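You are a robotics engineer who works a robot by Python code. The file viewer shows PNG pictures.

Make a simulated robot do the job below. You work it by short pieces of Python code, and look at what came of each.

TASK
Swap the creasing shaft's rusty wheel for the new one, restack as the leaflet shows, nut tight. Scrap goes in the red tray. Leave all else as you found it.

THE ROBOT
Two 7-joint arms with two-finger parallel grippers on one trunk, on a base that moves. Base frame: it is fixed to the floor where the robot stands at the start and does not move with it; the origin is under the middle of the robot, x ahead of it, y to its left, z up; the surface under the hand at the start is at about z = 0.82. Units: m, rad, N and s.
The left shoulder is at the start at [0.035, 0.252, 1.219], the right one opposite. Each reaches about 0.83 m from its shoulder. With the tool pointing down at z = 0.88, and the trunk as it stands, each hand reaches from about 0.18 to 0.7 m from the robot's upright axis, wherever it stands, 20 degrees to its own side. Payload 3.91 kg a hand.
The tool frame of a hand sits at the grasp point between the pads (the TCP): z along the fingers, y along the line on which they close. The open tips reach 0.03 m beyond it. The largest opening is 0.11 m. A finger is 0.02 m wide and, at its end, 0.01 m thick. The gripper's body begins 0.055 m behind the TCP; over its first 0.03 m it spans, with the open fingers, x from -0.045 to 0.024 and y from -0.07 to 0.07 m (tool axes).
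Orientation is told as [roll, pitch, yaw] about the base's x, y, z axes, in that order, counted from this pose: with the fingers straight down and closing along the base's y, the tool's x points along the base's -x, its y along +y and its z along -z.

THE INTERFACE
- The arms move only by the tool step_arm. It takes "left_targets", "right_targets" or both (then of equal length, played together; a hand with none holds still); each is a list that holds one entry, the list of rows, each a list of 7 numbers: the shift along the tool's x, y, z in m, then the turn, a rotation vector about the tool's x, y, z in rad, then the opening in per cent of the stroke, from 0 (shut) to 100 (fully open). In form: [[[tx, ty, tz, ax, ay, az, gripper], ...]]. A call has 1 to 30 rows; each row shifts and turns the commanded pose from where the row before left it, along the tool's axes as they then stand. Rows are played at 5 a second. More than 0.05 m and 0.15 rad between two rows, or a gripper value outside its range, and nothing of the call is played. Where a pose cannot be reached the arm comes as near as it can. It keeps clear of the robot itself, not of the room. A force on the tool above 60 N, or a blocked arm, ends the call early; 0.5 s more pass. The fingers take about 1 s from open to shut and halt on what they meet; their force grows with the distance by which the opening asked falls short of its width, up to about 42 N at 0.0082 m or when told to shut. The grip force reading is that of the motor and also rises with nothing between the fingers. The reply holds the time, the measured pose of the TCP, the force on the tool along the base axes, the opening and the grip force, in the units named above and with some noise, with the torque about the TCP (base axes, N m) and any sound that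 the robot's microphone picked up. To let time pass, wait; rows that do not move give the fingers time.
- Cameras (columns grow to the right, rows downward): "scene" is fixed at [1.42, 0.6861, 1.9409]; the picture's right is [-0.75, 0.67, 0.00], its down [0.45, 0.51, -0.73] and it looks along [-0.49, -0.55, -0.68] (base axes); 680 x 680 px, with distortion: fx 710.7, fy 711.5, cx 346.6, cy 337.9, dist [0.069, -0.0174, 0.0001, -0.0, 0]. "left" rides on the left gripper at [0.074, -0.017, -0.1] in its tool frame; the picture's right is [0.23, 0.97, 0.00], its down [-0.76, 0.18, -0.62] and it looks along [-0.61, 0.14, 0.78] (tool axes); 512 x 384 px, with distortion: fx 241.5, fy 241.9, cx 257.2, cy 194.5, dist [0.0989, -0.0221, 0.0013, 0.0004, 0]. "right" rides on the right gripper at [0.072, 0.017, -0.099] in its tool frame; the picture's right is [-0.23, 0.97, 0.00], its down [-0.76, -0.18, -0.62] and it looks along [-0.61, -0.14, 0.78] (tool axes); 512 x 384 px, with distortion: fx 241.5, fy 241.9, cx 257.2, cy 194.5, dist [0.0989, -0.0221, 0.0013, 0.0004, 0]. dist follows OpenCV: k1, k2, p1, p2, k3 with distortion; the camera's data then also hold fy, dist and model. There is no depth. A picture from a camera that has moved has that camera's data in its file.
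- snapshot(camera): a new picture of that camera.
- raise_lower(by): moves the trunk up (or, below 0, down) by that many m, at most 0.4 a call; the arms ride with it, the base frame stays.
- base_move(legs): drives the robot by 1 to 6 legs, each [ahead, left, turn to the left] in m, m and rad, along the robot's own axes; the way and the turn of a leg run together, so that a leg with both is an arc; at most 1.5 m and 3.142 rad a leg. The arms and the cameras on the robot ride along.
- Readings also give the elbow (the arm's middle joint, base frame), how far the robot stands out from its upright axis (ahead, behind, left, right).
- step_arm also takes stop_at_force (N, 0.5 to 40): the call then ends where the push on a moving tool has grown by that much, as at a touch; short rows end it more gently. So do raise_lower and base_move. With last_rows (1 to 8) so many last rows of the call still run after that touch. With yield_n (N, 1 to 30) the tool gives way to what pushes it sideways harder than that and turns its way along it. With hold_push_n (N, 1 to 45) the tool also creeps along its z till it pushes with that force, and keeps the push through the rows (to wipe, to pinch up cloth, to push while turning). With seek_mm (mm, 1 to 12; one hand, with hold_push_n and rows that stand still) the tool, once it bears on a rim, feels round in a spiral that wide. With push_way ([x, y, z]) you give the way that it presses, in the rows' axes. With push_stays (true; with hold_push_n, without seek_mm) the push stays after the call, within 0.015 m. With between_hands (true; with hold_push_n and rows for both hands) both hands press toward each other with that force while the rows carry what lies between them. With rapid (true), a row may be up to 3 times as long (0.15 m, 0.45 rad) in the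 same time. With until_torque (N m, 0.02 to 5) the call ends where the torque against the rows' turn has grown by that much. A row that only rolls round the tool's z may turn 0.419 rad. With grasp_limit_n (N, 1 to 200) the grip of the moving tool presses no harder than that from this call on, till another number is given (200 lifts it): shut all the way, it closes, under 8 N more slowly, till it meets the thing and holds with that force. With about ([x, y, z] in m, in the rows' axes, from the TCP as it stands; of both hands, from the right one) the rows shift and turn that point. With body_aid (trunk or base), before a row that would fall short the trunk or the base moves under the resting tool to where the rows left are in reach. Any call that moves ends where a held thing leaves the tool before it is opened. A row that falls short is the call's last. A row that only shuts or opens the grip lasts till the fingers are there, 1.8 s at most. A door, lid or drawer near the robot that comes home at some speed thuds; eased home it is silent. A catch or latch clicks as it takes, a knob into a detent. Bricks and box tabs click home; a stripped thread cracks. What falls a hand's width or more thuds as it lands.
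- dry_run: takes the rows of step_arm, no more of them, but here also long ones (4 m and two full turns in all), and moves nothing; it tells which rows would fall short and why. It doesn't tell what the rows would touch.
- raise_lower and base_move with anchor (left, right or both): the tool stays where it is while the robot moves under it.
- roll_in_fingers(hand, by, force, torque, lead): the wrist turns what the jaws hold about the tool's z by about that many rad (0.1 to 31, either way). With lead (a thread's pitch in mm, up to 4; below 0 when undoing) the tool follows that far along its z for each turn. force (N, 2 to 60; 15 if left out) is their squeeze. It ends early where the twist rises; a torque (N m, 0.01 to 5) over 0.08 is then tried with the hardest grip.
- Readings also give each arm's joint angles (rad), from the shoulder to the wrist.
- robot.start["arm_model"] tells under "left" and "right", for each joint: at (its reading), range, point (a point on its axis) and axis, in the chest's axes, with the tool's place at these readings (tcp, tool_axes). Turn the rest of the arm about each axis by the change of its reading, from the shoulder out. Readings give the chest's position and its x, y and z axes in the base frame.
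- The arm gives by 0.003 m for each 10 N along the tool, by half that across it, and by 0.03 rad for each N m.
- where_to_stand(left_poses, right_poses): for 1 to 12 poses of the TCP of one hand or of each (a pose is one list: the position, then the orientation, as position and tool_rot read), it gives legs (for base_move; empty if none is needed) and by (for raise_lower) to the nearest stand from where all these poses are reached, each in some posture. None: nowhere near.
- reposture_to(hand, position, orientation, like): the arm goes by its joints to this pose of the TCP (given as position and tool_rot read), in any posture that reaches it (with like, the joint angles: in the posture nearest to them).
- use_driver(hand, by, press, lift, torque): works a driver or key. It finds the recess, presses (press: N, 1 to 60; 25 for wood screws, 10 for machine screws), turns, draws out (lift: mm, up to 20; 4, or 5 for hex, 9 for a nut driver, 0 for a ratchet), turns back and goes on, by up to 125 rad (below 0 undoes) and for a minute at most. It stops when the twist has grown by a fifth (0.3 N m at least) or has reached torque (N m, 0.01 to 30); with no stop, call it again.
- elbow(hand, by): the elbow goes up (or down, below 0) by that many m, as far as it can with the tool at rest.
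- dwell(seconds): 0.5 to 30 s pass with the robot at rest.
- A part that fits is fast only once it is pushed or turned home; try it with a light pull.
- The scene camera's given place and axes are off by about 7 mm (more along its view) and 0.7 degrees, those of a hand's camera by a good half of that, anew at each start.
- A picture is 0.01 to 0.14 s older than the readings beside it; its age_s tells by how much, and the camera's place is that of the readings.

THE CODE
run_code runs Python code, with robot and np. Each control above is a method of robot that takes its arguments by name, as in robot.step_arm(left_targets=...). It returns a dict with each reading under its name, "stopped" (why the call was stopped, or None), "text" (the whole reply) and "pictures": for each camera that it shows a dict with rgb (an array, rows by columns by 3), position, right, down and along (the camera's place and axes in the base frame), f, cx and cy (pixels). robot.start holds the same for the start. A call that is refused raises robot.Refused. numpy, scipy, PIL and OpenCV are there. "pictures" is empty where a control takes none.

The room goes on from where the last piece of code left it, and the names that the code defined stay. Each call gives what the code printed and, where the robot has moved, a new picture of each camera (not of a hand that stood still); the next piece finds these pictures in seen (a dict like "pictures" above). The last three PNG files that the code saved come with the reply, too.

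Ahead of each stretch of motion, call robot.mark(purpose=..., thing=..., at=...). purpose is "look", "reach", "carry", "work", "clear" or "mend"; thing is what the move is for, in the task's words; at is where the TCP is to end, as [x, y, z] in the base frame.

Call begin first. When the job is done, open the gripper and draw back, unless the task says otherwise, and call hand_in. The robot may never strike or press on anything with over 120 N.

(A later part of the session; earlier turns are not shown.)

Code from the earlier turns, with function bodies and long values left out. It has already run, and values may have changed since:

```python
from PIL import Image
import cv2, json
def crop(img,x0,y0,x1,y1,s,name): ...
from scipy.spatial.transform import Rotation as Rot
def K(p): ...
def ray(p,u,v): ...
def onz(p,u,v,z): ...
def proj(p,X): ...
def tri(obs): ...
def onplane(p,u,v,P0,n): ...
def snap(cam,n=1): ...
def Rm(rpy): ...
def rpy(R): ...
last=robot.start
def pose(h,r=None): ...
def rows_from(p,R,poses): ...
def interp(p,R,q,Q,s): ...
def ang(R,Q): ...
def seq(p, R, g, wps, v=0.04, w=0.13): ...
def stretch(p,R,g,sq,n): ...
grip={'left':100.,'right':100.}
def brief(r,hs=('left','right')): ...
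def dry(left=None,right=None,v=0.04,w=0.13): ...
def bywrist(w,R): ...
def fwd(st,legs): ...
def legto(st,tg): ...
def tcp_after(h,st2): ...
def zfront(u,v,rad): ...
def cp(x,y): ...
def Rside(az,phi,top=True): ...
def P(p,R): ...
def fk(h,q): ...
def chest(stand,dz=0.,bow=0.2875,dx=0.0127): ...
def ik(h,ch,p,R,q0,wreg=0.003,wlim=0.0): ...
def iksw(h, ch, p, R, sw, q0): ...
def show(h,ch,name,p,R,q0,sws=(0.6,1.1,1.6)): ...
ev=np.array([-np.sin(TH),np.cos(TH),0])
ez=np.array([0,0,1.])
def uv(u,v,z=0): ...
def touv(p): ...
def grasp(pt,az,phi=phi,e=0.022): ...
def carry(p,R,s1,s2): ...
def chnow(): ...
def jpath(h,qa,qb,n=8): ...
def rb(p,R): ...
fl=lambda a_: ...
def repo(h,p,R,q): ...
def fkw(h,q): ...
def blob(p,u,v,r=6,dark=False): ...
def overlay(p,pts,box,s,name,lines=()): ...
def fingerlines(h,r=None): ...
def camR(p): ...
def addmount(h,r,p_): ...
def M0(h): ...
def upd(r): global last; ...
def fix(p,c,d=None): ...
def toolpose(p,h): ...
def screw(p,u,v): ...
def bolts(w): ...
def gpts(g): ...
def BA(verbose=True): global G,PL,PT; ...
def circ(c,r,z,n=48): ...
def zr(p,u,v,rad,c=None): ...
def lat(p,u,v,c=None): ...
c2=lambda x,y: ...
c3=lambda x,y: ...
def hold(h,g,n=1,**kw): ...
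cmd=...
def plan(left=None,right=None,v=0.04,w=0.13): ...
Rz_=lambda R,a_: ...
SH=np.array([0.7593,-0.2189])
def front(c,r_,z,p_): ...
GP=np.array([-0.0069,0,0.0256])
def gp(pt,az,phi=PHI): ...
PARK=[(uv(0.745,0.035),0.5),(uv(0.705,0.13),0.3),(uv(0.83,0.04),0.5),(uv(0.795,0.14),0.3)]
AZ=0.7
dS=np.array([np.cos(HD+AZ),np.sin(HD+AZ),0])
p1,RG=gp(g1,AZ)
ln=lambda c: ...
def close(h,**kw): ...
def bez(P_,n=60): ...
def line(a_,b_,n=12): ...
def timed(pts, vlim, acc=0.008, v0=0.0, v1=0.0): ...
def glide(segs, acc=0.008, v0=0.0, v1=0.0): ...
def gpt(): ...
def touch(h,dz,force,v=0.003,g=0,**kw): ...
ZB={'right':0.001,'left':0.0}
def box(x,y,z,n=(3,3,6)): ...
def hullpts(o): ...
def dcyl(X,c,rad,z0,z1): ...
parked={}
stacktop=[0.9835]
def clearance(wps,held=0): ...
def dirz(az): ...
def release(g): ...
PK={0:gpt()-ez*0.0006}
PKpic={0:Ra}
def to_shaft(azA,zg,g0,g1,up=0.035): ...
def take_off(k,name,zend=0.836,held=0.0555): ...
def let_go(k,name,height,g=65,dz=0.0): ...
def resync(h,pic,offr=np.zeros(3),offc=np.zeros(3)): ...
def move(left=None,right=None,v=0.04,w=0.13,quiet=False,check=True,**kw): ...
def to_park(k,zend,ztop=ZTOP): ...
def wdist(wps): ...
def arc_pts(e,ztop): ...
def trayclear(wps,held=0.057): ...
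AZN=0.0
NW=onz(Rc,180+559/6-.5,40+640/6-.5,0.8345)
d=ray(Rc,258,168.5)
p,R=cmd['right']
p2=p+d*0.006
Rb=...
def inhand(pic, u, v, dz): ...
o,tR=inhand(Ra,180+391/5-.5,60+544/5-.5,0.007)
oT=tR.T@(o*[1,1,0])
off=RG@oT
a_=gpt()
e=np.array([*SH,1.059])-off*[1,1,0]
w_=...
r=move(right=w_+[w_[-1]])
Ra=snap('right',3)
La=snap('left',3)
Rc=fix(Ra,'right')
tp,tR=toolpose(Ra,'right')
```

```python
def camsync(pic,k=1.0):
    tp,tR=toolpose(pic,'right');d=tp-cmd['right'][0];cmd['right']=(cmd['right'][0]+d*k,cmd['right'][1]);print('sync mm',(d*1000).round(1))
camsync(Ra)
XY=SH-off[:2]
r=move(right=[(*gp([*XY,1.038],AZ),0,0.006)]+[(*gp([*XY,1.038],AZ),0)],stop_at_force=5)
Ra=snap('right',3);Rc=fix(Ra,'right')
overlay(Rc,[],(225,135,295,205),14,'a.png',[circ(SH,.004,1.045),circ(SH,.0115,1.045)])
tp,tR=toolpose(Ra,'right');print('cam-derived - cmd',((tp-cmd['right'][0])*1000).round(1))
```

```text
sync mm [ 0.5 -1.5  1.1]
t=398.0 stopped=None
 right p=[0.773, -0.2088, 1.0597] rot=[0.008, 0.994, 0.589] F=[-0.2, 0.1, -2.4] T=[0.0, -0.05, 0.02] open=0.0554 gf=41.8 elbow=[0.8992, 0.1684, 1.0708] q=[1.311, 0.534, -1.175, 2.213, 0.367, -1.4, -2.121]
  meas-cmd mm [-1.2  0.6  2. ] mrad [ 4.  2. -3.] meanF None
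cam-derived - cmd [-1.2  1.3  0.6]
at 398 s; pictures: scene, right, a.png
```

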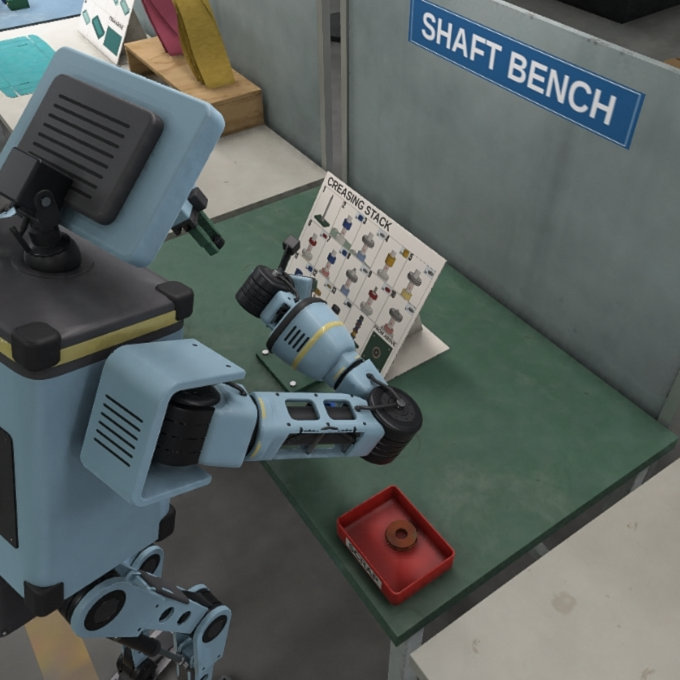

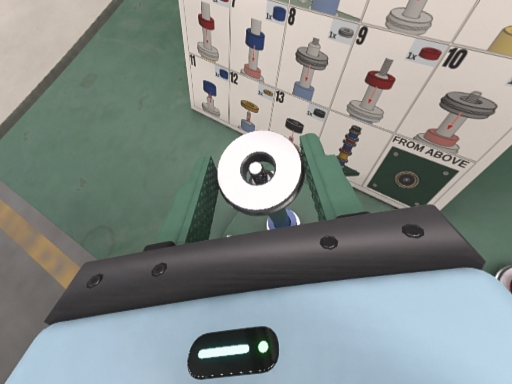

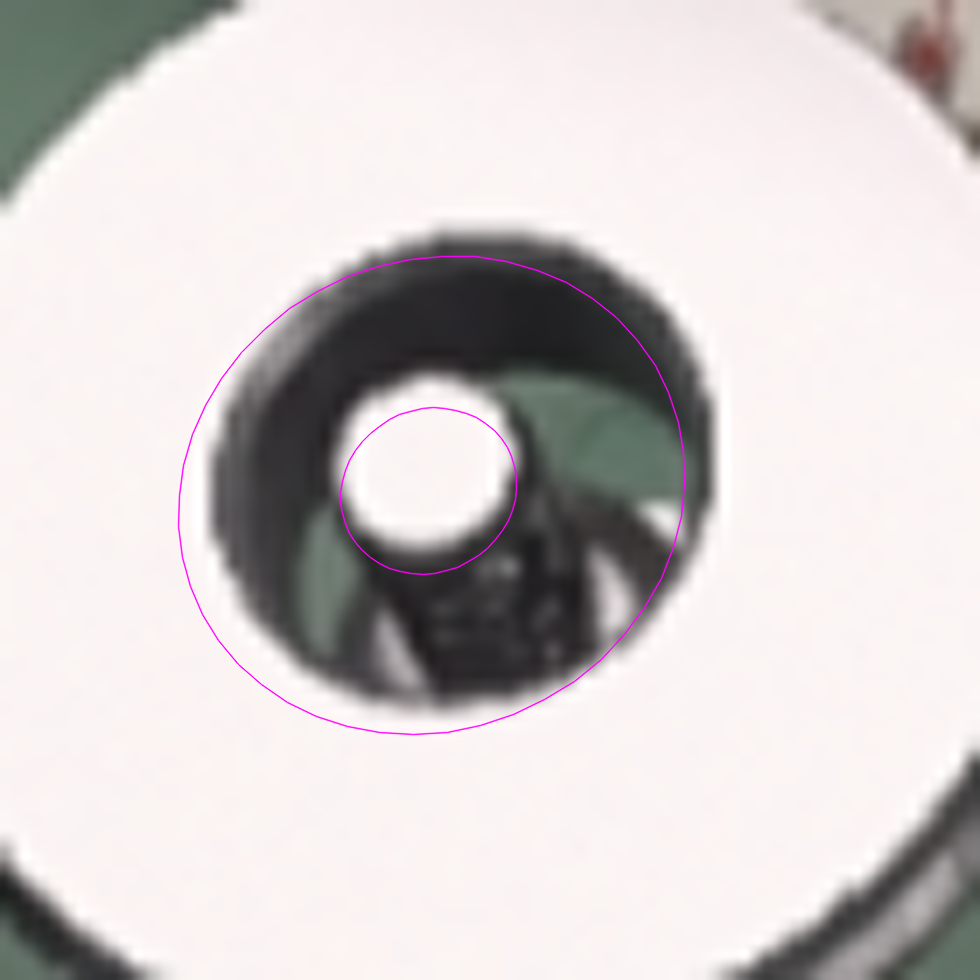

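```python
c14=lambda x,y:(225+x/14-.5,135+y/14-.5)
d=onz(Rc,*c14(426,462),1.045)-onz(Rc,*c14(462,468),1.045);print(d*1000)
cmd['right']=(cmd['right'][0]-d,cmd['right'][1])
r=move(right=[(*gp([*XY,1.034],AZ),0,0.005),(*gp([*XY,0.995],AZ),0,0.005)]+[(*gp([*XY,0.995],AZ),0)]*2,stop_at_force=7)
Ra=snap('right',3);crop(Ra['rgb'],205,115,315,225,7,'a.png')
```

```text
[ 0.3273 -1.6587  0.    ]
t=400.4 stopped=None
 right p=[0.7723, -0.2097, 1.0165] rot=[0.008, 0.994, 0.587] F=[-0.4, 0.5, -1.3] T=[0.04, -0.04, 0.02] open=0.0554 gf=42.4 elbow=[0.9129, 0.1772, 1.0505] q=[1.236, 0.546, -1.23, 2.176, 0.26, -1.319, -2.1]
  meas-cmd mm [-1.9 -0.3  1.8] mrad [ 4.  2. -5.] meanF [0.12, -0.46, -2.15]
at 400 s; pictures: scene, right, a.png
```

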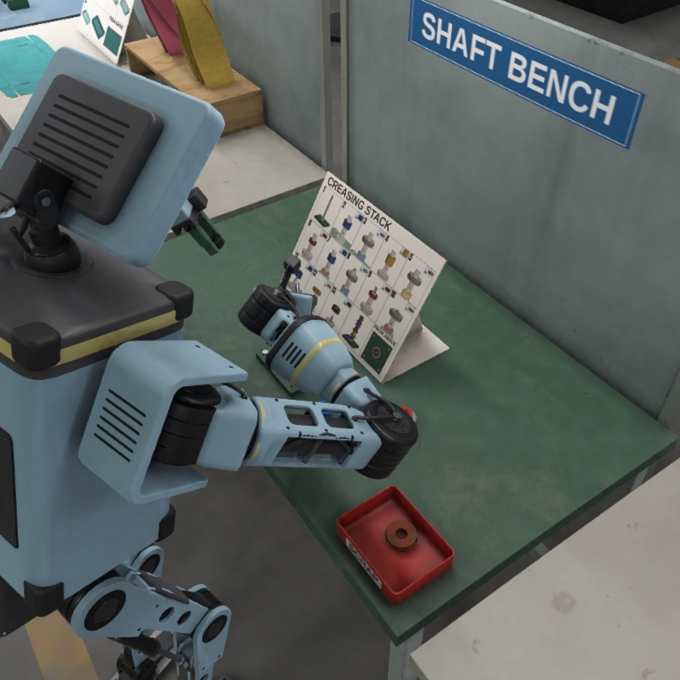

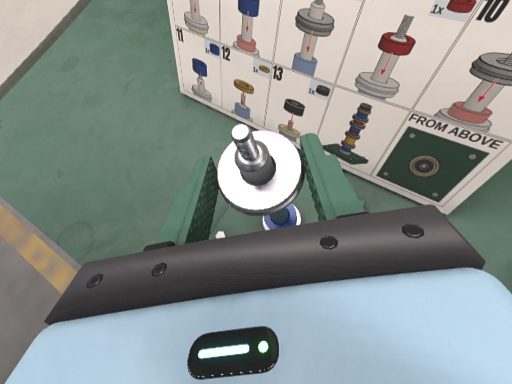

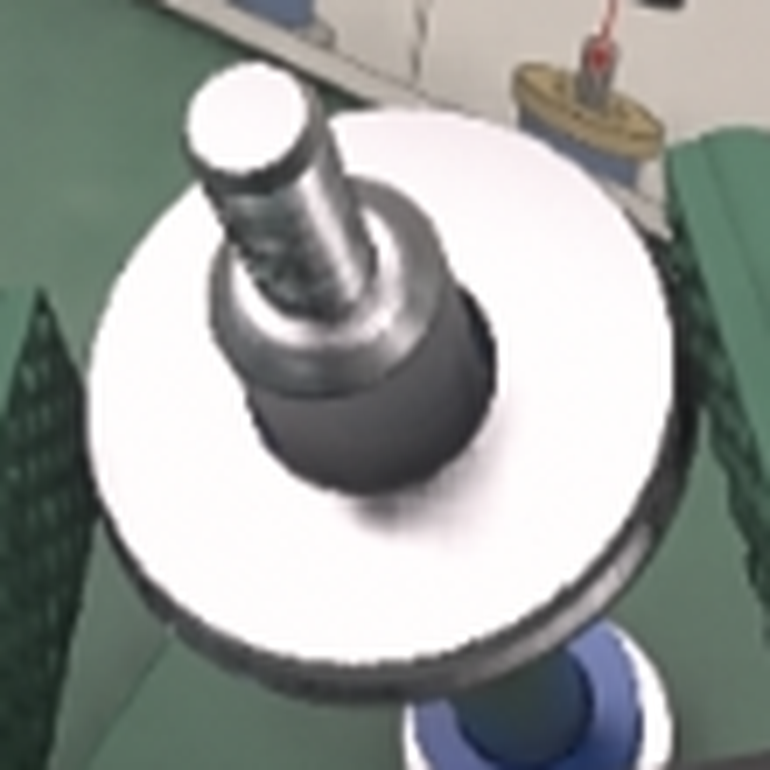

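```python
def slide_down(zseat,force=4):
    a_=gpt();e=np.array([a_[0],a_[1],zseat+0.009])
    if a_[2]-e[2]>0.012:
        r=move(right=glide([(line(a_,e),0.013,(AZ,AZ),(0,0))],acc=0.006,v1=0.004),quiet=True);print('F on the way',r['right_ft_force'])
        assert not r['stopped'] and r['right_ft_force'][2]<4
    r=touch('right',gpt()[2]-zseat+0.006,force,0.0025);print('seat at',gpt());return r
ZB['right']=0.0015
r=slide_down(0.8745)
Ra=snap('right',3);La=snap('left',3);crop(La['rgb'],140,30,250,140,8,'b.png')
```

```text
F on the way [-1.2, -0.2, -2.1]
t=404.7 stopped=stopped in row 6 (right hand): the force on the tool changed by as much as was asked; the commanded pose now lies on the row's line, as far along as the tool got
 right p=[0.7728, -0.2103, 0.896] rot=[0.006, 0.997, 0.587] F=[0.6, 0.4, 0.5] T=[0.04, -0.05, 0.03] open=0.0554 gf=42.3 elbow=[0.9505, 0.1814, 1.0006] q=[1.044, 0.543, -1.342, 1.979, -0.012, -1.068, -2.018]
  meas-cmd mm [0. 0. 0.] mrad [0. 0. 0.] meanF None
  !! stopped in row 6 (right hand): the force on the tool changed by as much as was asked; the commanded pose now lies on the row's line, as far along as the tool got
  touch: cmd [ 0.7742 -0.2094  0.8945]
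seat at [ 0.7595 -0.2192  0.8748]
at 405 s; pictures: scene, right, b.png
```

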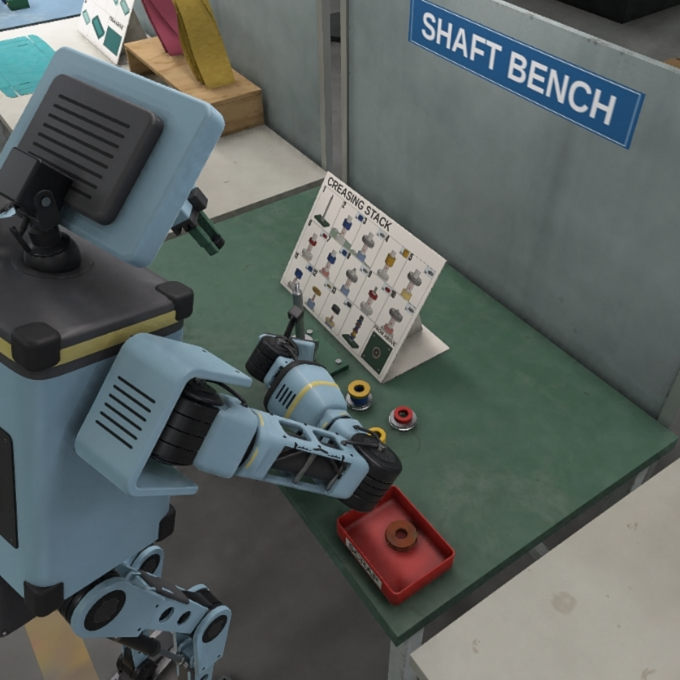

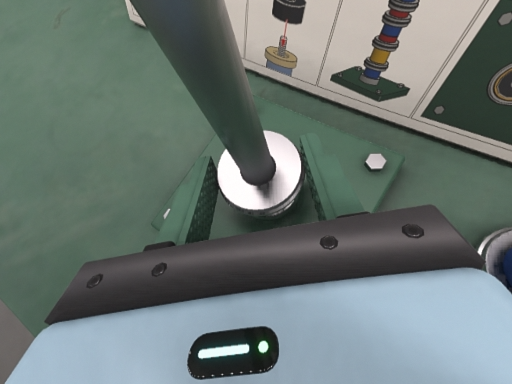

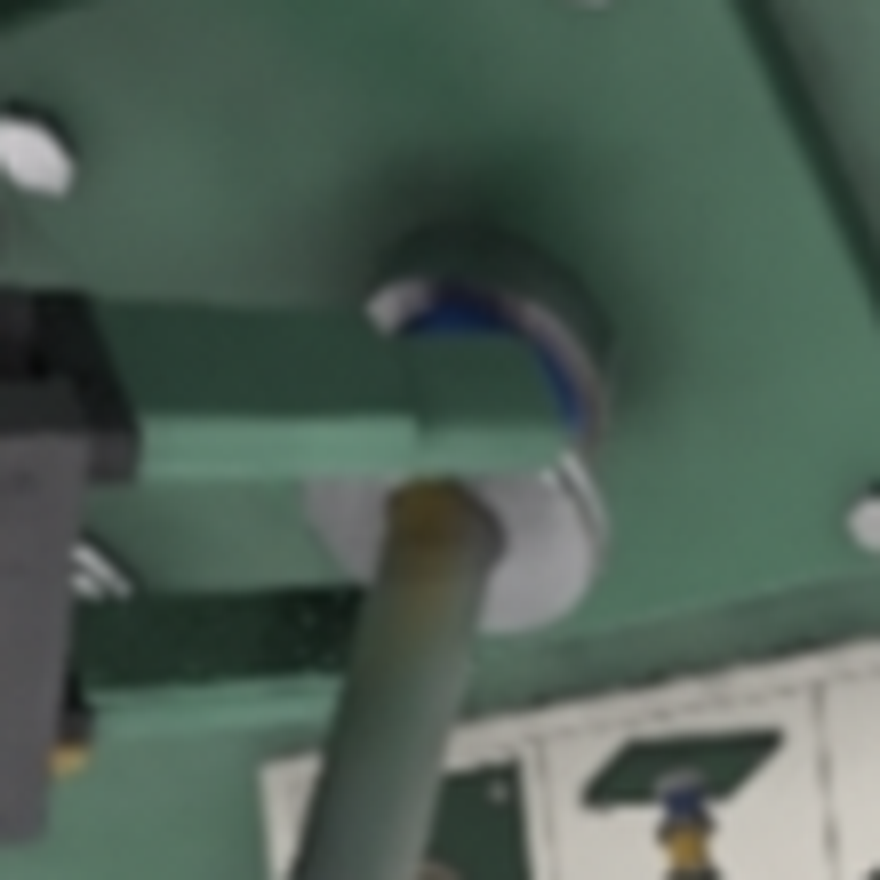

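```python
def from_shaft(k,g0,g1,up=0.04,lift=0.06):
    P_,azA=PARK[k];a_=gpt();m=a_-dS*0.04+ez*0.006;e=PK[k]+ez*0.0008;b_=e+ez*up-dirz(azA)*0.006
    return glide([(line(a_,m),0.02,(AZ,AZ),(g0,g0+8)),(bez([m,m-dS*0.05+ez*max(0,0.93-m[2]),b_+ez*lift-ev*0.015,b_]),0.04,(AZ,azA),(g0+8,g1+5)),(line(b_,e),0.018,(azA,azA),(g1+5,g1))],acc=0.009)
def shift(ref,pic,box_,dz):
    x0,y0,x1,y1=box_;s=4;big=lambda im:cv2.resize(im,None,fx=s,fy=s,interpolation=cv2.INTER_CUBIC)
    T=big(ref['rgb'][y0:y1,x0:x1]);I=big(pic['rgb'][y0-12:y1+12,x0-12:x1+12]);res=cv2.matchTemplate(I,T,cv2.TM_CCOEFF_NORMED);_,mx,_,loc=cv2.minMaxLoc(res)
    du,dv_=loc[0]/s-12,loc[1]/s-12;u,v=(x0+x1)/2,(y0+y1)/2;c=fix(pic,'right');z=gpt()[2]+dz
    d=onz(c,u+du,v+dv_,z)-onz(c,u,v,z);print('match %.2f px (%.2f,%.2f) mm'%(mx,du,dv_),(d*1000).round(1));return d
def open_on_shaft(name,g):
    p,R=cmd['right'];grip['right']=g;robot.mark(purpose="clear",thing=name,at=fl(p));return move(right=[(p,R,g)]*2,quiet=True)
open_on_shaft("the new wheel",64);stacktop[0]=0.8815
w_=from_shaft(3,64,48);old=parked.pop(3);clearance(w_);print(wdist(w_).round(3),[float(round(dcyl(w[0]+hullpts(w[2]*.0011)@w[1].T,PK[3],.019,.82,.851).min(),3)) for w in w_[-7:]])
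robot.mark(purpose="reach",thing="the yellow spacer",at=fl(w_[-1][0]))
r=move(right=w_+[w_[-1]])
Ra=snap('right',2);d=shift(PKpic[3],Ra,(224,128,288,195),0.018)
Image.fromarray(cv2.resize(np.hstack([PKpic[3]['rgb'][100:230,190:330],Ra['rgb'][100:230,190:330]]),None,fx=4,fy=4,interpolation=cv2.INTER_CUBIC)).save('a.png')
```

```text
15 {'shaft': (0.025, 0), 'stack': (0.006, 0), 'p0': (0.052, 14), 'p1': (0.04, 14), 'p2': (0.032, 9), 'leaflet': (0.092, 0)}
[0.395 0.383 0.366 0.345 0.32  0.299 0.284 0.275 0.274 0.28  0.292 0.306 0.32  0.331 0.336] [0.055, 0.044, 0.028, 0.014, 0.009, 0.008, 0.007]
t=409.0 stopped=None
 right p=[0.8124, 0.0572, 0.8518] rot=[0.005, 1.0, 0.192] F=[0.0, 0.0, 0.5] T=[-0.03, 0.0, -0.01] open=0.0535 gf=0.0 elbow=[1.0663, 0.3525, 1.0768] q=[0.672, 1.169, -1.243, 2.224, -0.372, -1.007, -1.518]
  meas-cmd mm [-1.5 -0.   0.4] mrad [2. 6. 3.] meanF None
match 1.00 px (-0.50,-1.25) mm [-0.8 -0.3  0. ]
at 409 s; pictures: scene, right, a.png
```

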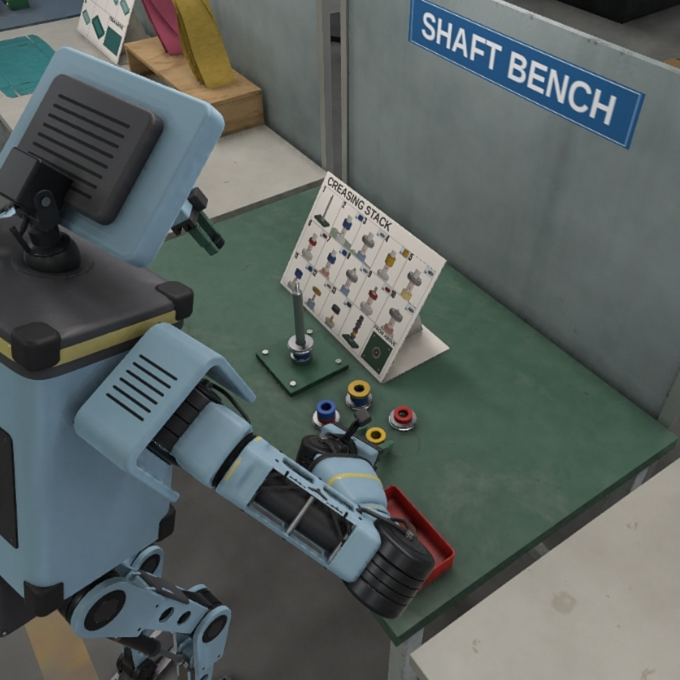

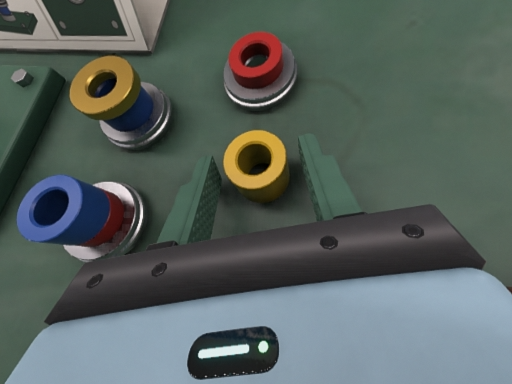

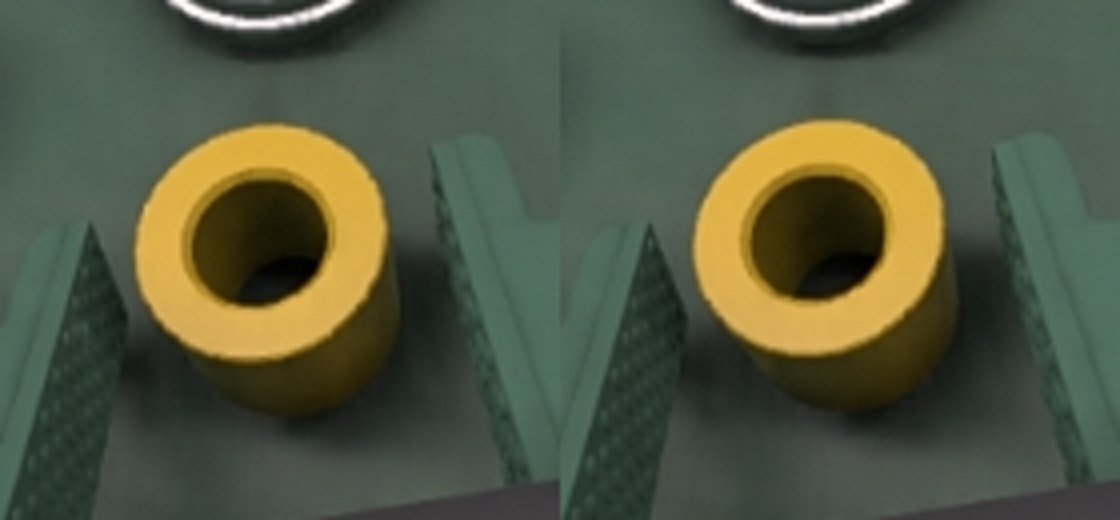

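```python
def to_top(k,ztop,zend):
    P_,azA=PARK[k];a_=gpt();e=np.array([*SH,zend])
    pts=arc_pts(a_,ztop)[::-1]
    return glide([(pts,0.032,(azA,AZ),(0,0)),(line(pts[-1],e),0.008,(AZ,AZ),(0,0))],acc=0.006,v1=0.003)
def put_on(k,name,d,held,ztop,zover,zseat):
    p,R=cmd['right'];r=move(right=[(p+d*[1,1,0],R,grip['right']-4)],quiet=True)
    r=close('right');assert abs(r['right_opening']-held)<0.002
    w_=to_top(k,ztop,ztop-0.007);clearance(w_,held);print(wdist(w_).min())
    robot.mark(purpose="carry",thing=name+" (onto the shaft)",at=fl(gp([*SH,zseat],AZ)[0]))
    r=move(right=w_);assert not r['stopped']
    return r
def thread(zover):
    r=move(right=[(*gp([*SH,zover],AZ),0,0.005)]+[(*gp([*SH,zover],AZ),0)]*2,stop_at_force=7);return r
r=put_on(3,"the yellow spacer",d,0.0363,1.069,0.99,0.8935)
Rh=snap('right',2);overlay(fix(Rh,'right'),[],(205,115,315,225),6,'b.png',[circ(SH,.004,1.045)])
r=thread(0.995)
Ra=snap('right',3);crop(Ra['rgb'],205,115,315,225,6,'a.png')
```

```text
t=410.6 stopped=None
 right p=[0.8143, 0.0559, 0.8524] rot=[0.005, 1.0, 0.192] F=[0.4, 1.4, 0.7] T=[-0.01, 0.02, 0.02] open=0.0359 gf=41.6 elbow=[1.0663, 0.3525, 1.0768] q=[0.675, 1.168, -1.243, 2.225, -0.367, -1.009, -1.522]
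  meas-cmd mm [ 1.2 -1.   1. ] mrad [2. 6. 3.] meanF [-0.08, 0.34, 0.17]
18 {'held-shaft': (0.012, 17), 'shaft': (0.013, 17), 'held-stack': (0.115, 9), 'stack': (0.111, 8), 'held-p0': (0.047, 4), 'p0': (0.047, 4), 'held-p1': (0.032, 2), 'p1': (0.038, 0), 'held-p2': (0.047, 5), 'p2': (0.041, 3), 'leaflet': (0.133, 8)}
0.2915725616049736
t=414.6 stopped=None
 right p=[0.7717, -0.2103, 1.0825] rot=[0.002, 0.994, 0.582] F=[-0.5, 0.6, -1.3] T=[0.03, 0.0, 0.02] open=0.0359 gf=41.8 elbow=[0.889, 0.169, 1.0923] q=[1.391, 0.531, -1.185, 2.217, 0.431, -1.428, -2.091]
  meas-cmd mm [-2.4 -1.2  0.8] mrad [ 1. -0. -5.] meanF None
t=416.8 stopped=stopped in row 8 (right hand): the force on the tool changed by as much as was asked; the commanded pose now lies on the row's line, as far along as the tool got
 right p=[0.7738, -0.2106, 1.054] rot=[0.002, 0.989, 0.584] F=[3.6, 3.1, -1.1] T=[0.1, -0.13, -0.07] open=0.0359 gf=41.9 elbow=[0.8965, 0.1718, 1.0798] q=[1.34, 0.541, -1.223, 2.203, 0.367, -1.382, -2.079]
  meas-cmd mm [0. 0. 0.] mrad [0. 0. 0.] meanF None
  !! stopped in row 8 (right hand): the force on the tool changed by as much as was asked; the commanded pose now lies on the row's line, as far along as the tool got
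at 417 s; pictures: scene, right, b.png, a.png
```

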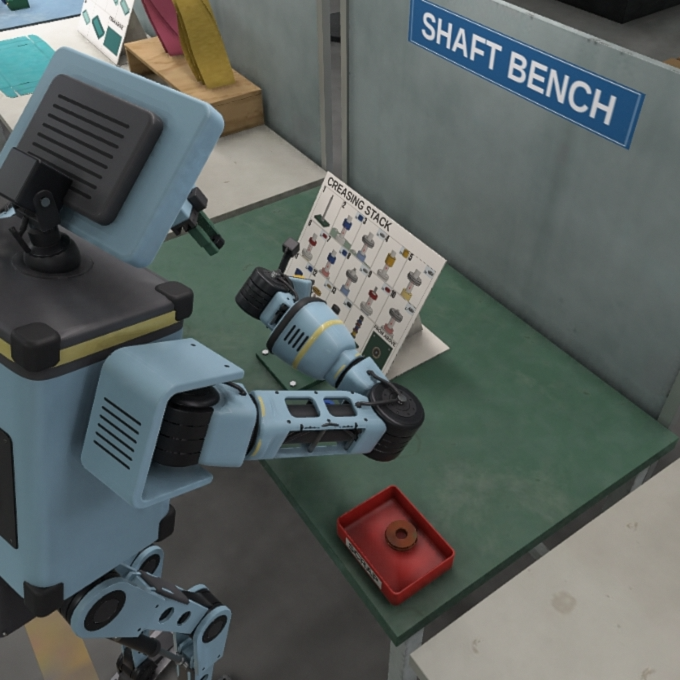

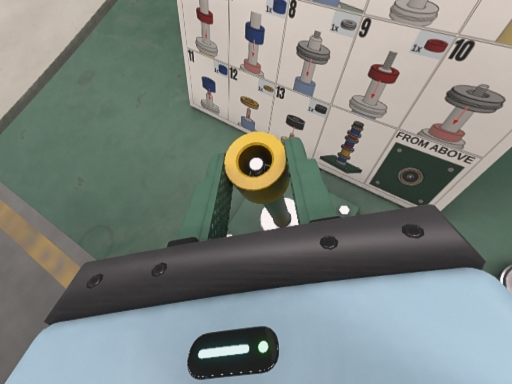

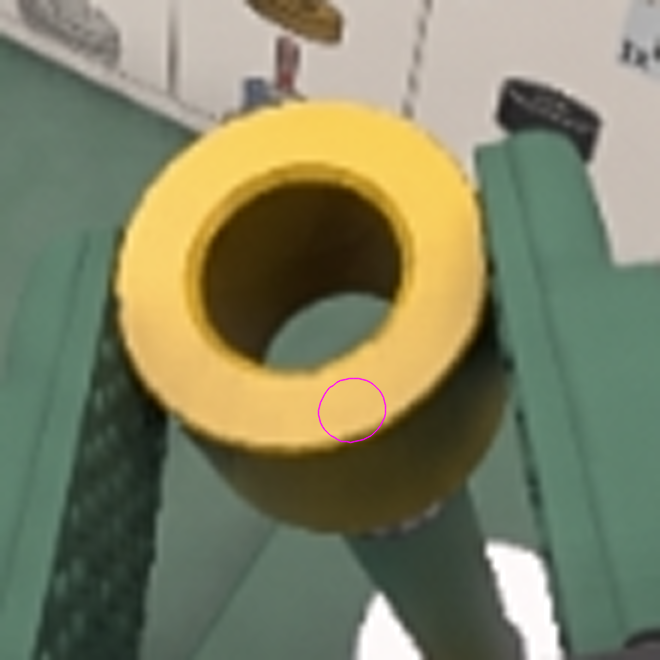

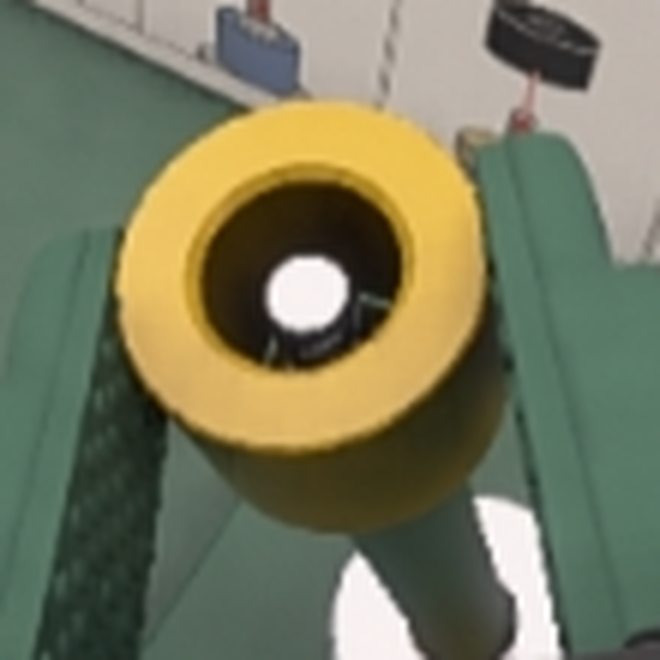

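```python
def onrow(xy):
    p,R=gp([*xy,0],AZ);p[2]=pose('right')[0][2]-ZB['right'];cmd['right']=(p,R)
onrow(SH);XY=SH-dS[:2]*0.0015
z=gpt()[2]
r=move(right=[(*gp([*XY,z],AZ),0),(*gp([*XY,0.995],AZ),0,0.005)]+[(*gp([*XY,0.995],AZ),0)]*2,stop_at_force=7)
if r['stopped']: onrow(XY)
Ra=snap('right',3);crop(Ra['rgb'],205,115,315,225,6,'a.png')
```

```text
t=419.1 stopped=None
 right p=[0.7747, -0.2088, 1.0166] rot=[-0.001, 0.996, 0.58] F=[-1.2, -1.7, -0.2] T=[0.0, 0.01, 0.03] open=0.0359 gf=41.1 elbow=[0.9076, 0.1804, 1.0568] q=[1.269, 0.56, -1.272, 2.182, 0.264, -1.309, -2.058]
  meas-cmd mm [-0.6 -0.5  1.9] mrad [-1.  1. -4.] meanF [-0.72, -1.34, -1.07]
at 419 s; pictures: scene, right, a.png
```

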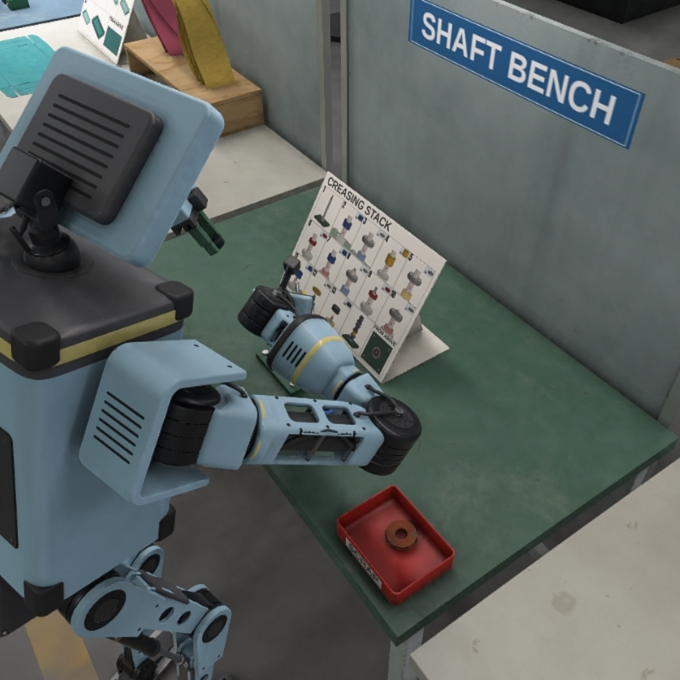

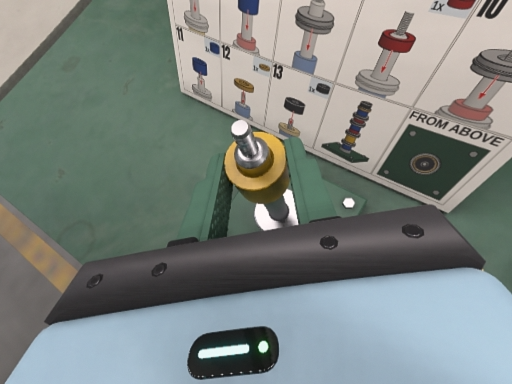

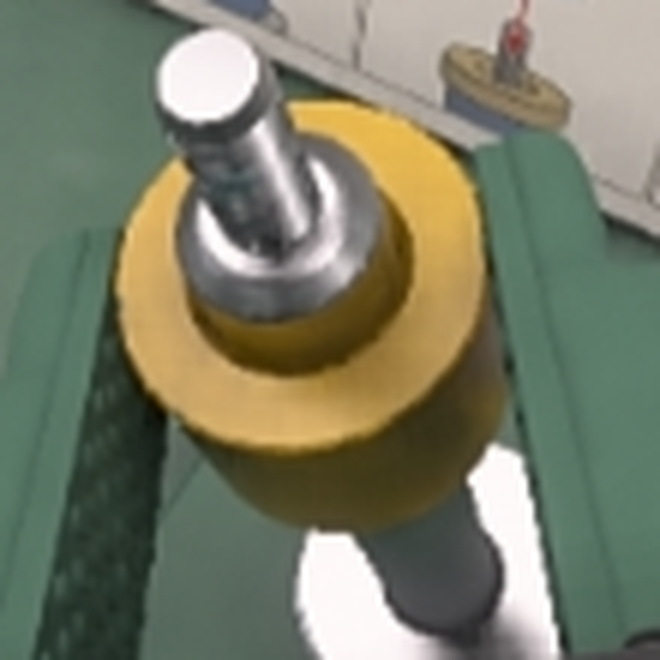

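```python
def slide_down(zseat,force=4):
    F_=np.array(last['right_mean force'])*[1,1,0];a_=gpt();dxy=np.clip(F_*0.00035,-0.0008,0.0008) if np.linalg.norm(F_)>0.7 else np.zeros(3)
    e=np.array([a_[0],a_[1],zseat+0.009])+dxy
    if a_[2]-e[2]>0.012:
        r=move(right=glide([(line(a_+dxy,e),0.012,(AZ,AZ),(0,0))],acc=0.006,v1=0.004),quiet=True);print('F on the way',r['right_ft_force'])
        assert not r['stopped'] and r['right_ft_force'][2]<4
    r=touch('right',gpt()[2]-zseat+0.006,force,0.0025);print('seat at',gpt());return r
r=slide_down(0.8938)
assert abs(gpt()[2]-0.8938)<0.003
open_on_shaft("the yellow spacer",48);stacktop[0]=0.8815
w_=from_shaft(2,48,65,up=0.05,lift=0.04);old=parked.pop(2);clearance(w_);print(wdist(w_).round(3),[float(round(dcyl(w[0]+hullpts(w[2]*.0011)@w[1].T,PK[2],.029,.82,.867).min(),3)) for w in w_])
La=snap('left',3);crop(La['rgb'],140,30,250,140,8,'b.png')
```

```text
F on the way [2.1, 0.2, -1.0]
t=422.9 stopped=stopped in row 6 (right hand): the force on the tool changed by as much as was asked; the commanded pose now lies on the row's line, as far along as the tool got
 right p=[0.7733, -0.2103, 0.9161] rot=[0.006, 0.995, 0.583] F=[1.0, -0.4, -0.7] T=[0.01, 0.03, -0.03] open=0.0359 gf=41.6 elbow=[0.9411, 0.1874, 1.0177] q=[1.107, 0.557, -1.368, 2.025, 0.03, -1.114, -1.993]
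  meas-cmd mm [0. 0. 0.] mrad [0. 0. 0.] meanF None
  !! stopped in row 6 (right hand): the force on the tool changed by as much as was asked; the commanded pose now lies on the row's line, as far along as the tool got
  touch: cmd [ 0.7751 -0.2088  0.9146]
seat at [ 0.7603 -0.2185  0.8949]
13 {'shaft': (0.017, 0), 'stack': (0.009, 0), 'p0': (0.034, 12), 'p1': (0.078, 11), 'leaflet': (0.107, 0)}
[0.385 0.373 0.357 0.336 0.311 0.29  0.28  0.281 0.29  0.303 0.318 0.329 0.333] [0.072, 0.068, 0.065, 0.068, 0.063, 0.045, 0.035, 0.021, 0.011, 0.009, 0.008, 0.007, 0.007]
at 424 s; pictures: scene, right, b.png
```

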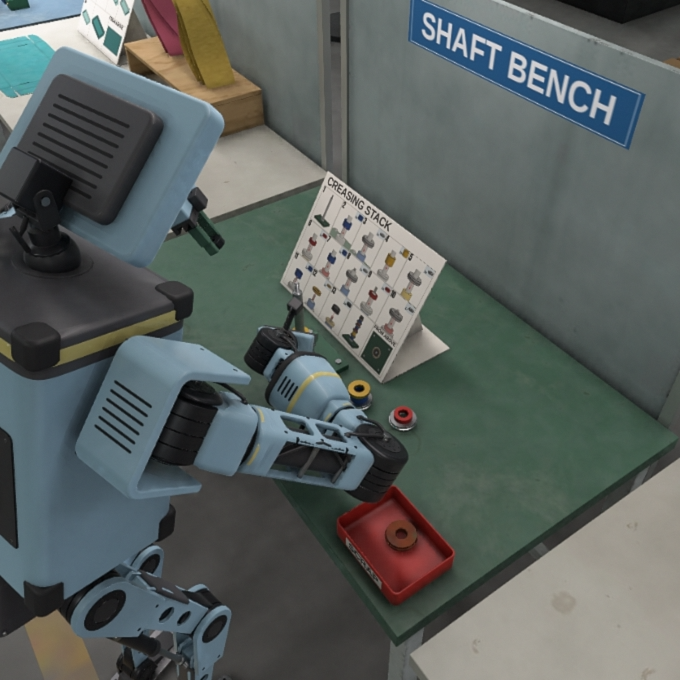

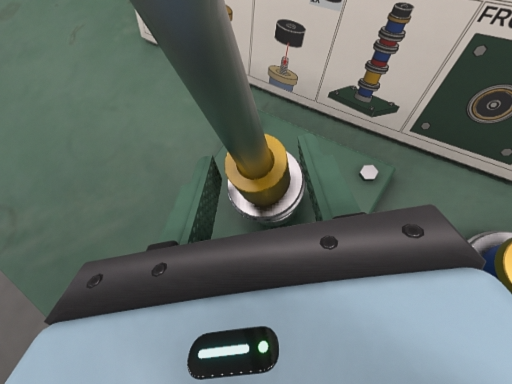

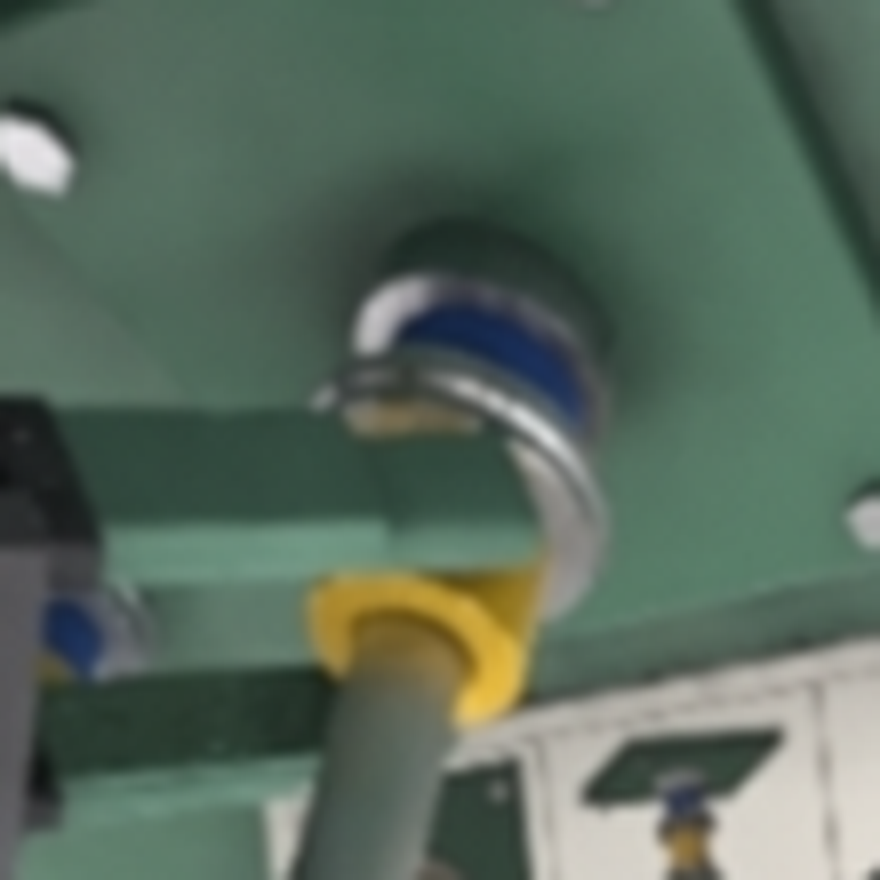

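```python
XY=np.array([0.7603,-0.2186])
robot.mark(purpose="reach",thing="the third wheel with its red and blue spacers",at=fl(w_[-1][0]))
r=move(right=w_+[w_[-1]])
Ra=snap('right',2);d=shift(PKpic[2],Ra,(214,108,303,216),0.025)
Image.fromarray(cv2.resize(np.hstack([PKpic[2]['rgb'][100:230,190:330],Ra['rgb'][100:230,190:330]]),None,fx=4,fy=4,interpolation=cv2.INTER_CUBIC)).save('a.png')
```

```text
t=426.6 stopped=None
 right p=[0.8441, -0.0503, 0.8487] rot=[0.007, 0.996, 0.387] F=[0.7, -0.4, -0.4] T=[-0.01, -0.02, 0.0] open=0.0710 gf=0.2 elbow=[1.0356, 0.3075, 1.0256] q=[0.777, 0.949, -1.395, 2.246, -0.375, -1.091, -1.688]
  meas-cmd mm [-1.4 -1.4  2.3] mrad [ 3.  3. -4.] meanF None
match 0.98 px (1.25,1.00) mm [0.5 0.8 0. ]
at 427 s; pictures: scene, right, a.png
```

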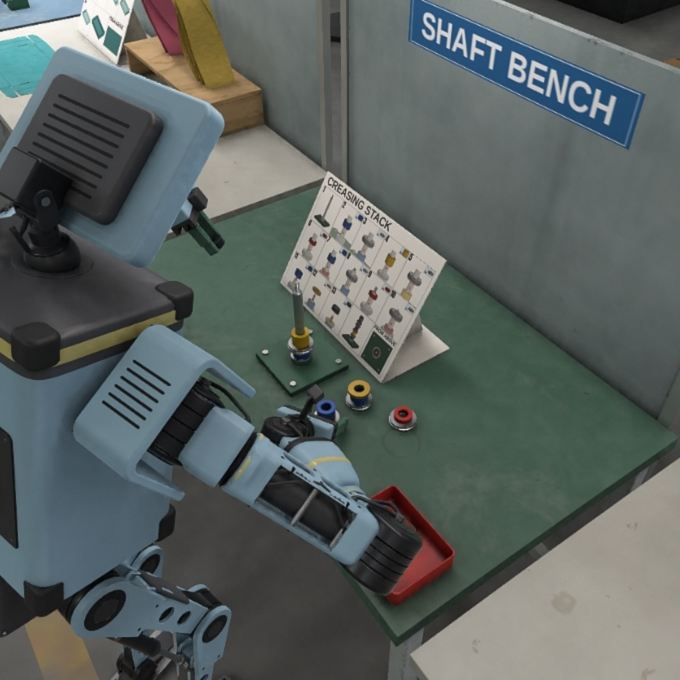

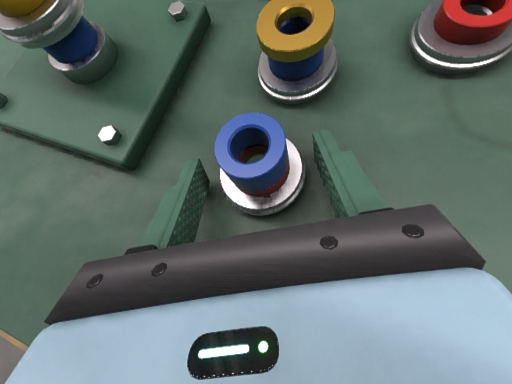

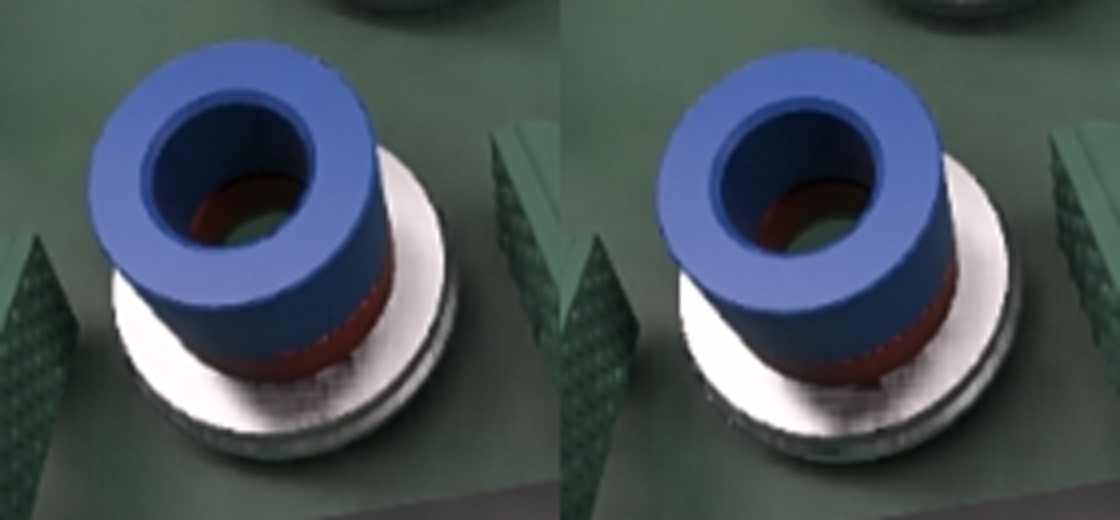

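```python
def to_top(k,ztop,zend):
    P_,azA=PARK[k];a_=gpt();e=np.array([*XY,zend])
    pts=arc_pts(a_,ztop)[::-1].copy();s=np.linspace(0,1,len(pts))[:,None];pts[:,:2]+=s*(XY-SH)
    return glide([(pts,0.03,(azA,AZ),(0,0)),(line(pts[-1],e),0.008,(AZ,AZ),(0,0))],acc=0.006,v1=0.003)
def put_on(k,name,d,held,ztop,zseat):
    p,R=cmd['right'];r=move(right=[(p+d,R,grip['right']-5)],quiet=True)
    r=close('right');assert abs(r['right_opening']-held)<0.002
    w_=to_top(k,ztop,ztop-0.005);clearance(w_,held);print(wdist(w_).min())
    robot.mark(purpose="carry",thing=name+" (onto the shaft)",at=fl(gp([*XY,zseat],AZ)[0]))
    r=move(right=w_);assert not r['stopped']
    return r
def thread(zover):
    r=move(right=[(*gp([*XY,zover],AZ),0,0.005)]+[(*gp([*XY,zover],AZ),0)]*2,stop_at_force=8)
    if r['stopped']: onrow(XY)
    return r
stacktop[0]=0.9115
r=put_on(2,"the third wheel with its red and blue spacers",d*0.3-ez*0.0014,0.0555,1.064,0.9185)
Rh=snap('right',2);crop(Rh['rgb'],195,100,320,225,5,'b.png')
mx=cv2.matchTemplate(Rh['rgb'][100:200,205:300],PKpic[2]['rgb'][112:180,216:286],cv2.TM_CCOEFF_NORMED);print(cv2.minMaxLoc(mx))
assert np.abs(np.array(cv2.minMaxLoc(mx)[3])-[11,12]).max()<=3
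r=thread(0.975)
Ra=snap('right',3);crop(Ra['rgb'],195,100,320,225,5,'a.png')
```

```text
t=428.6 stopped=None
 right p=[0.8446, -0.0503, 0.8469] rot=[0.011, 0.997, 0.39] F=[0.6, -0.3, -0.4] T=[0.01, -0.09, 0.02] open=0.0554 gf=41.4 elbow=[1.0356, 0.3033, 1.0269] q=[0.775, 0.948, -1.396, 2.241, -0.379, -1.089, -1.686]
  meas-cmd mm [-1.1 -1.7  1.9] mrad [ 5.  4. -4.] meanF [0.0, 0.02, 0.21]
17 {'held-shaft': (0.017, 13), 'shaft': (0.019, 13), 'held-stack': (0.082, 7), 'stack': (0.079, 7), 'held-p0': (0.022, 3), 'p0': (0.032, 2), 'held-p1': (0.095, 3), 'p1': (0.085, 1), 'leaflet': (0.131, 7)}
0.29344440158534596
t=432.3 stopped=None
 right p=[0.7734, -0.21, 1.0802] rot=[0.002, 0.999, 0.584] F=[-0.2, -0.4, -3.9] T=[0.03, -0.01, -0.02] open=0.0554 gf=41.8 elbow=[0.8828, 0.175, 1.1031] q=[1.436, 0.552, -1.243, 2.218, 0.435, -1.398, -2.044]
  meas-cmd mm [-1.7 -1.2  1.5] mrad [-1.  4. -3.] meanF None
(-0.05065435171127319, 0.91966313123703, (0, 32), (11, 12))
t=434.6 stopped=stopped in row 9 (right hand): the force on the tool changed by as much as was asked; the commanded pose now lies on the row's line, as far along as the tool got
 right p=[0.7729, -0.2099, 1.0476] rot=[0.004, 0.996, 0.584] F=[2.6, 2.6, -2.8] T=[0.09, -0.09, 0.01] open=0.0554 gf=42.0 elbow=[0.8929, 0.1808, 1.0846] q=[1.379, 0.562, -1.288, 2.203, 0.353, -1.349, -2.028]
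  meas-cmd mm [0. 0. 0.] mrad [0. 0. 0.] meanF None
  !! stopped in row 9 (right hand): the force on the tool changed by as much as was asked; the commanded pose now lies on the row's line, as far along as the tool got
at 435 s; pictures: scene, right, b.png, a.png
```

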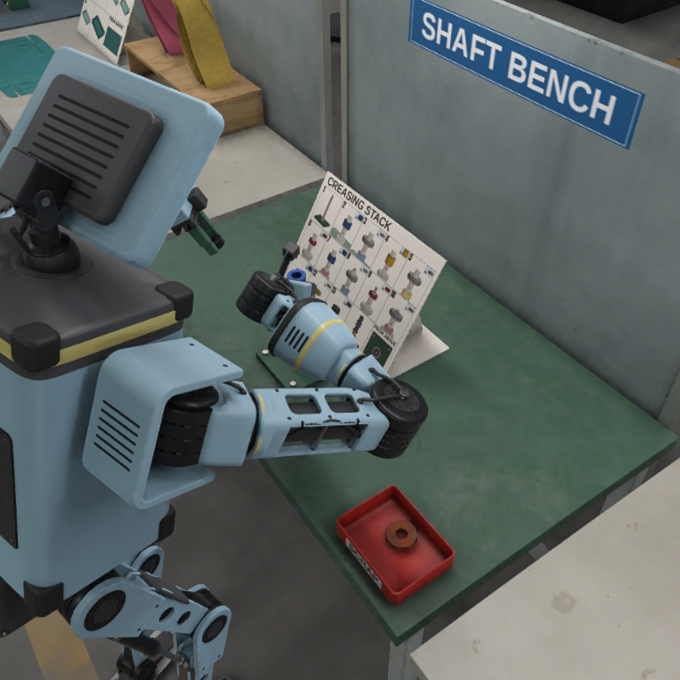

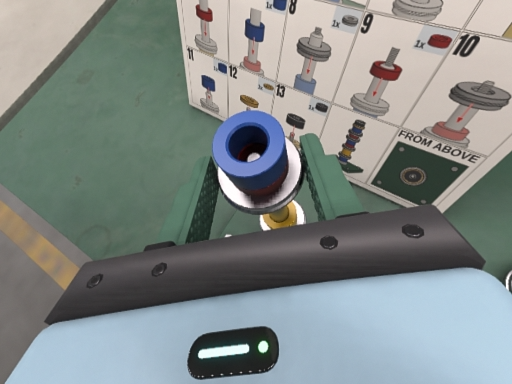

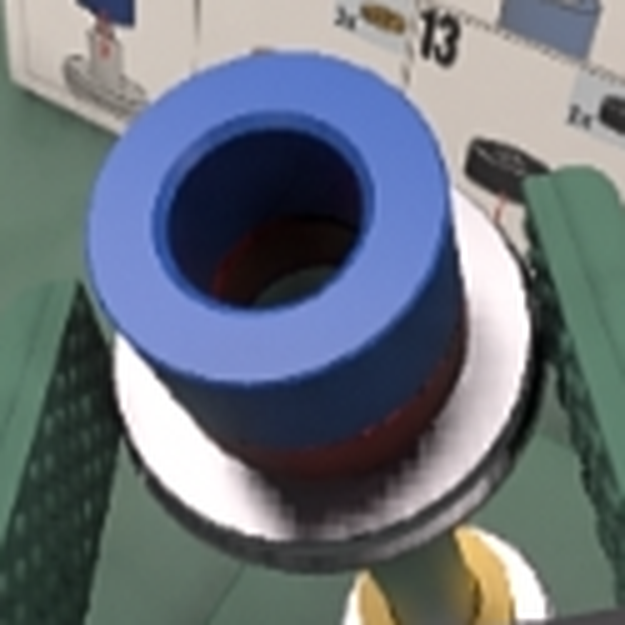

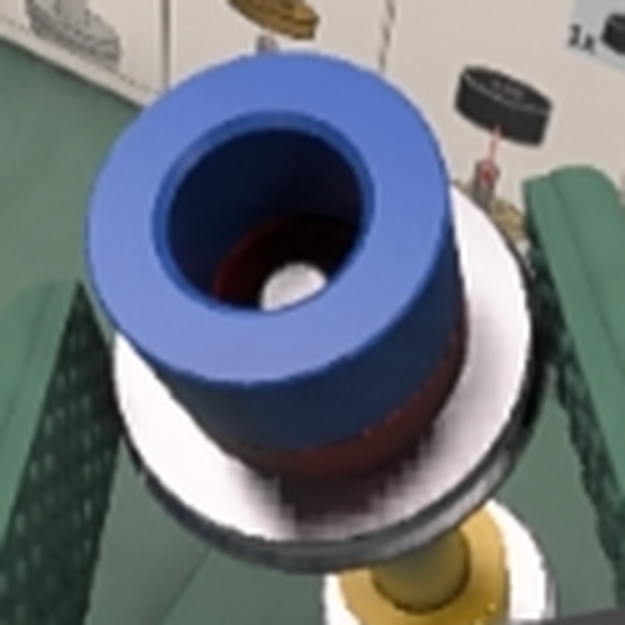

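```python
XY=XY+np.array([0.0008,0.0008]);z=gpt()[2]
r=move(right=[(*gp([*XY,z],AZ),0),(*gp([*XY,0.975],AZ),0,0.005)]+[(*gp([*XY,0.975],AZ),0)]*2,stop_at_force=8)
if r['stopped']: onrow(XY)
Ra=snap('right',3);crop(Ra['rgb'],180,70,330,225,5,'a.png');La=snap('left',3);crop(La['rgb'],110,80,230,210,6,'b.png')
```

```text
t=437.6 stopped=None
 right p=[0.7725, -0.2105, 0.9982] rot=[0.003, 0.995, 0.586] F=[-0.2, 0.1, -2.8] T=[0.02, -0.03, 0.04] open=0.0554 gf=41.8 elbow=[0.9073, 0.183, 1.0648] q=[1.292, 0.571, -1.347, 2.155, 0.23, -1.264, -2.004]
  meas-cmd mm [-3.4 -2.5  3.5] mrad [ 1.  1. -2.] meanF [0.8, 0.2, -2.54]
at 438 s; pictures: scene, right, a.png, b.png
```

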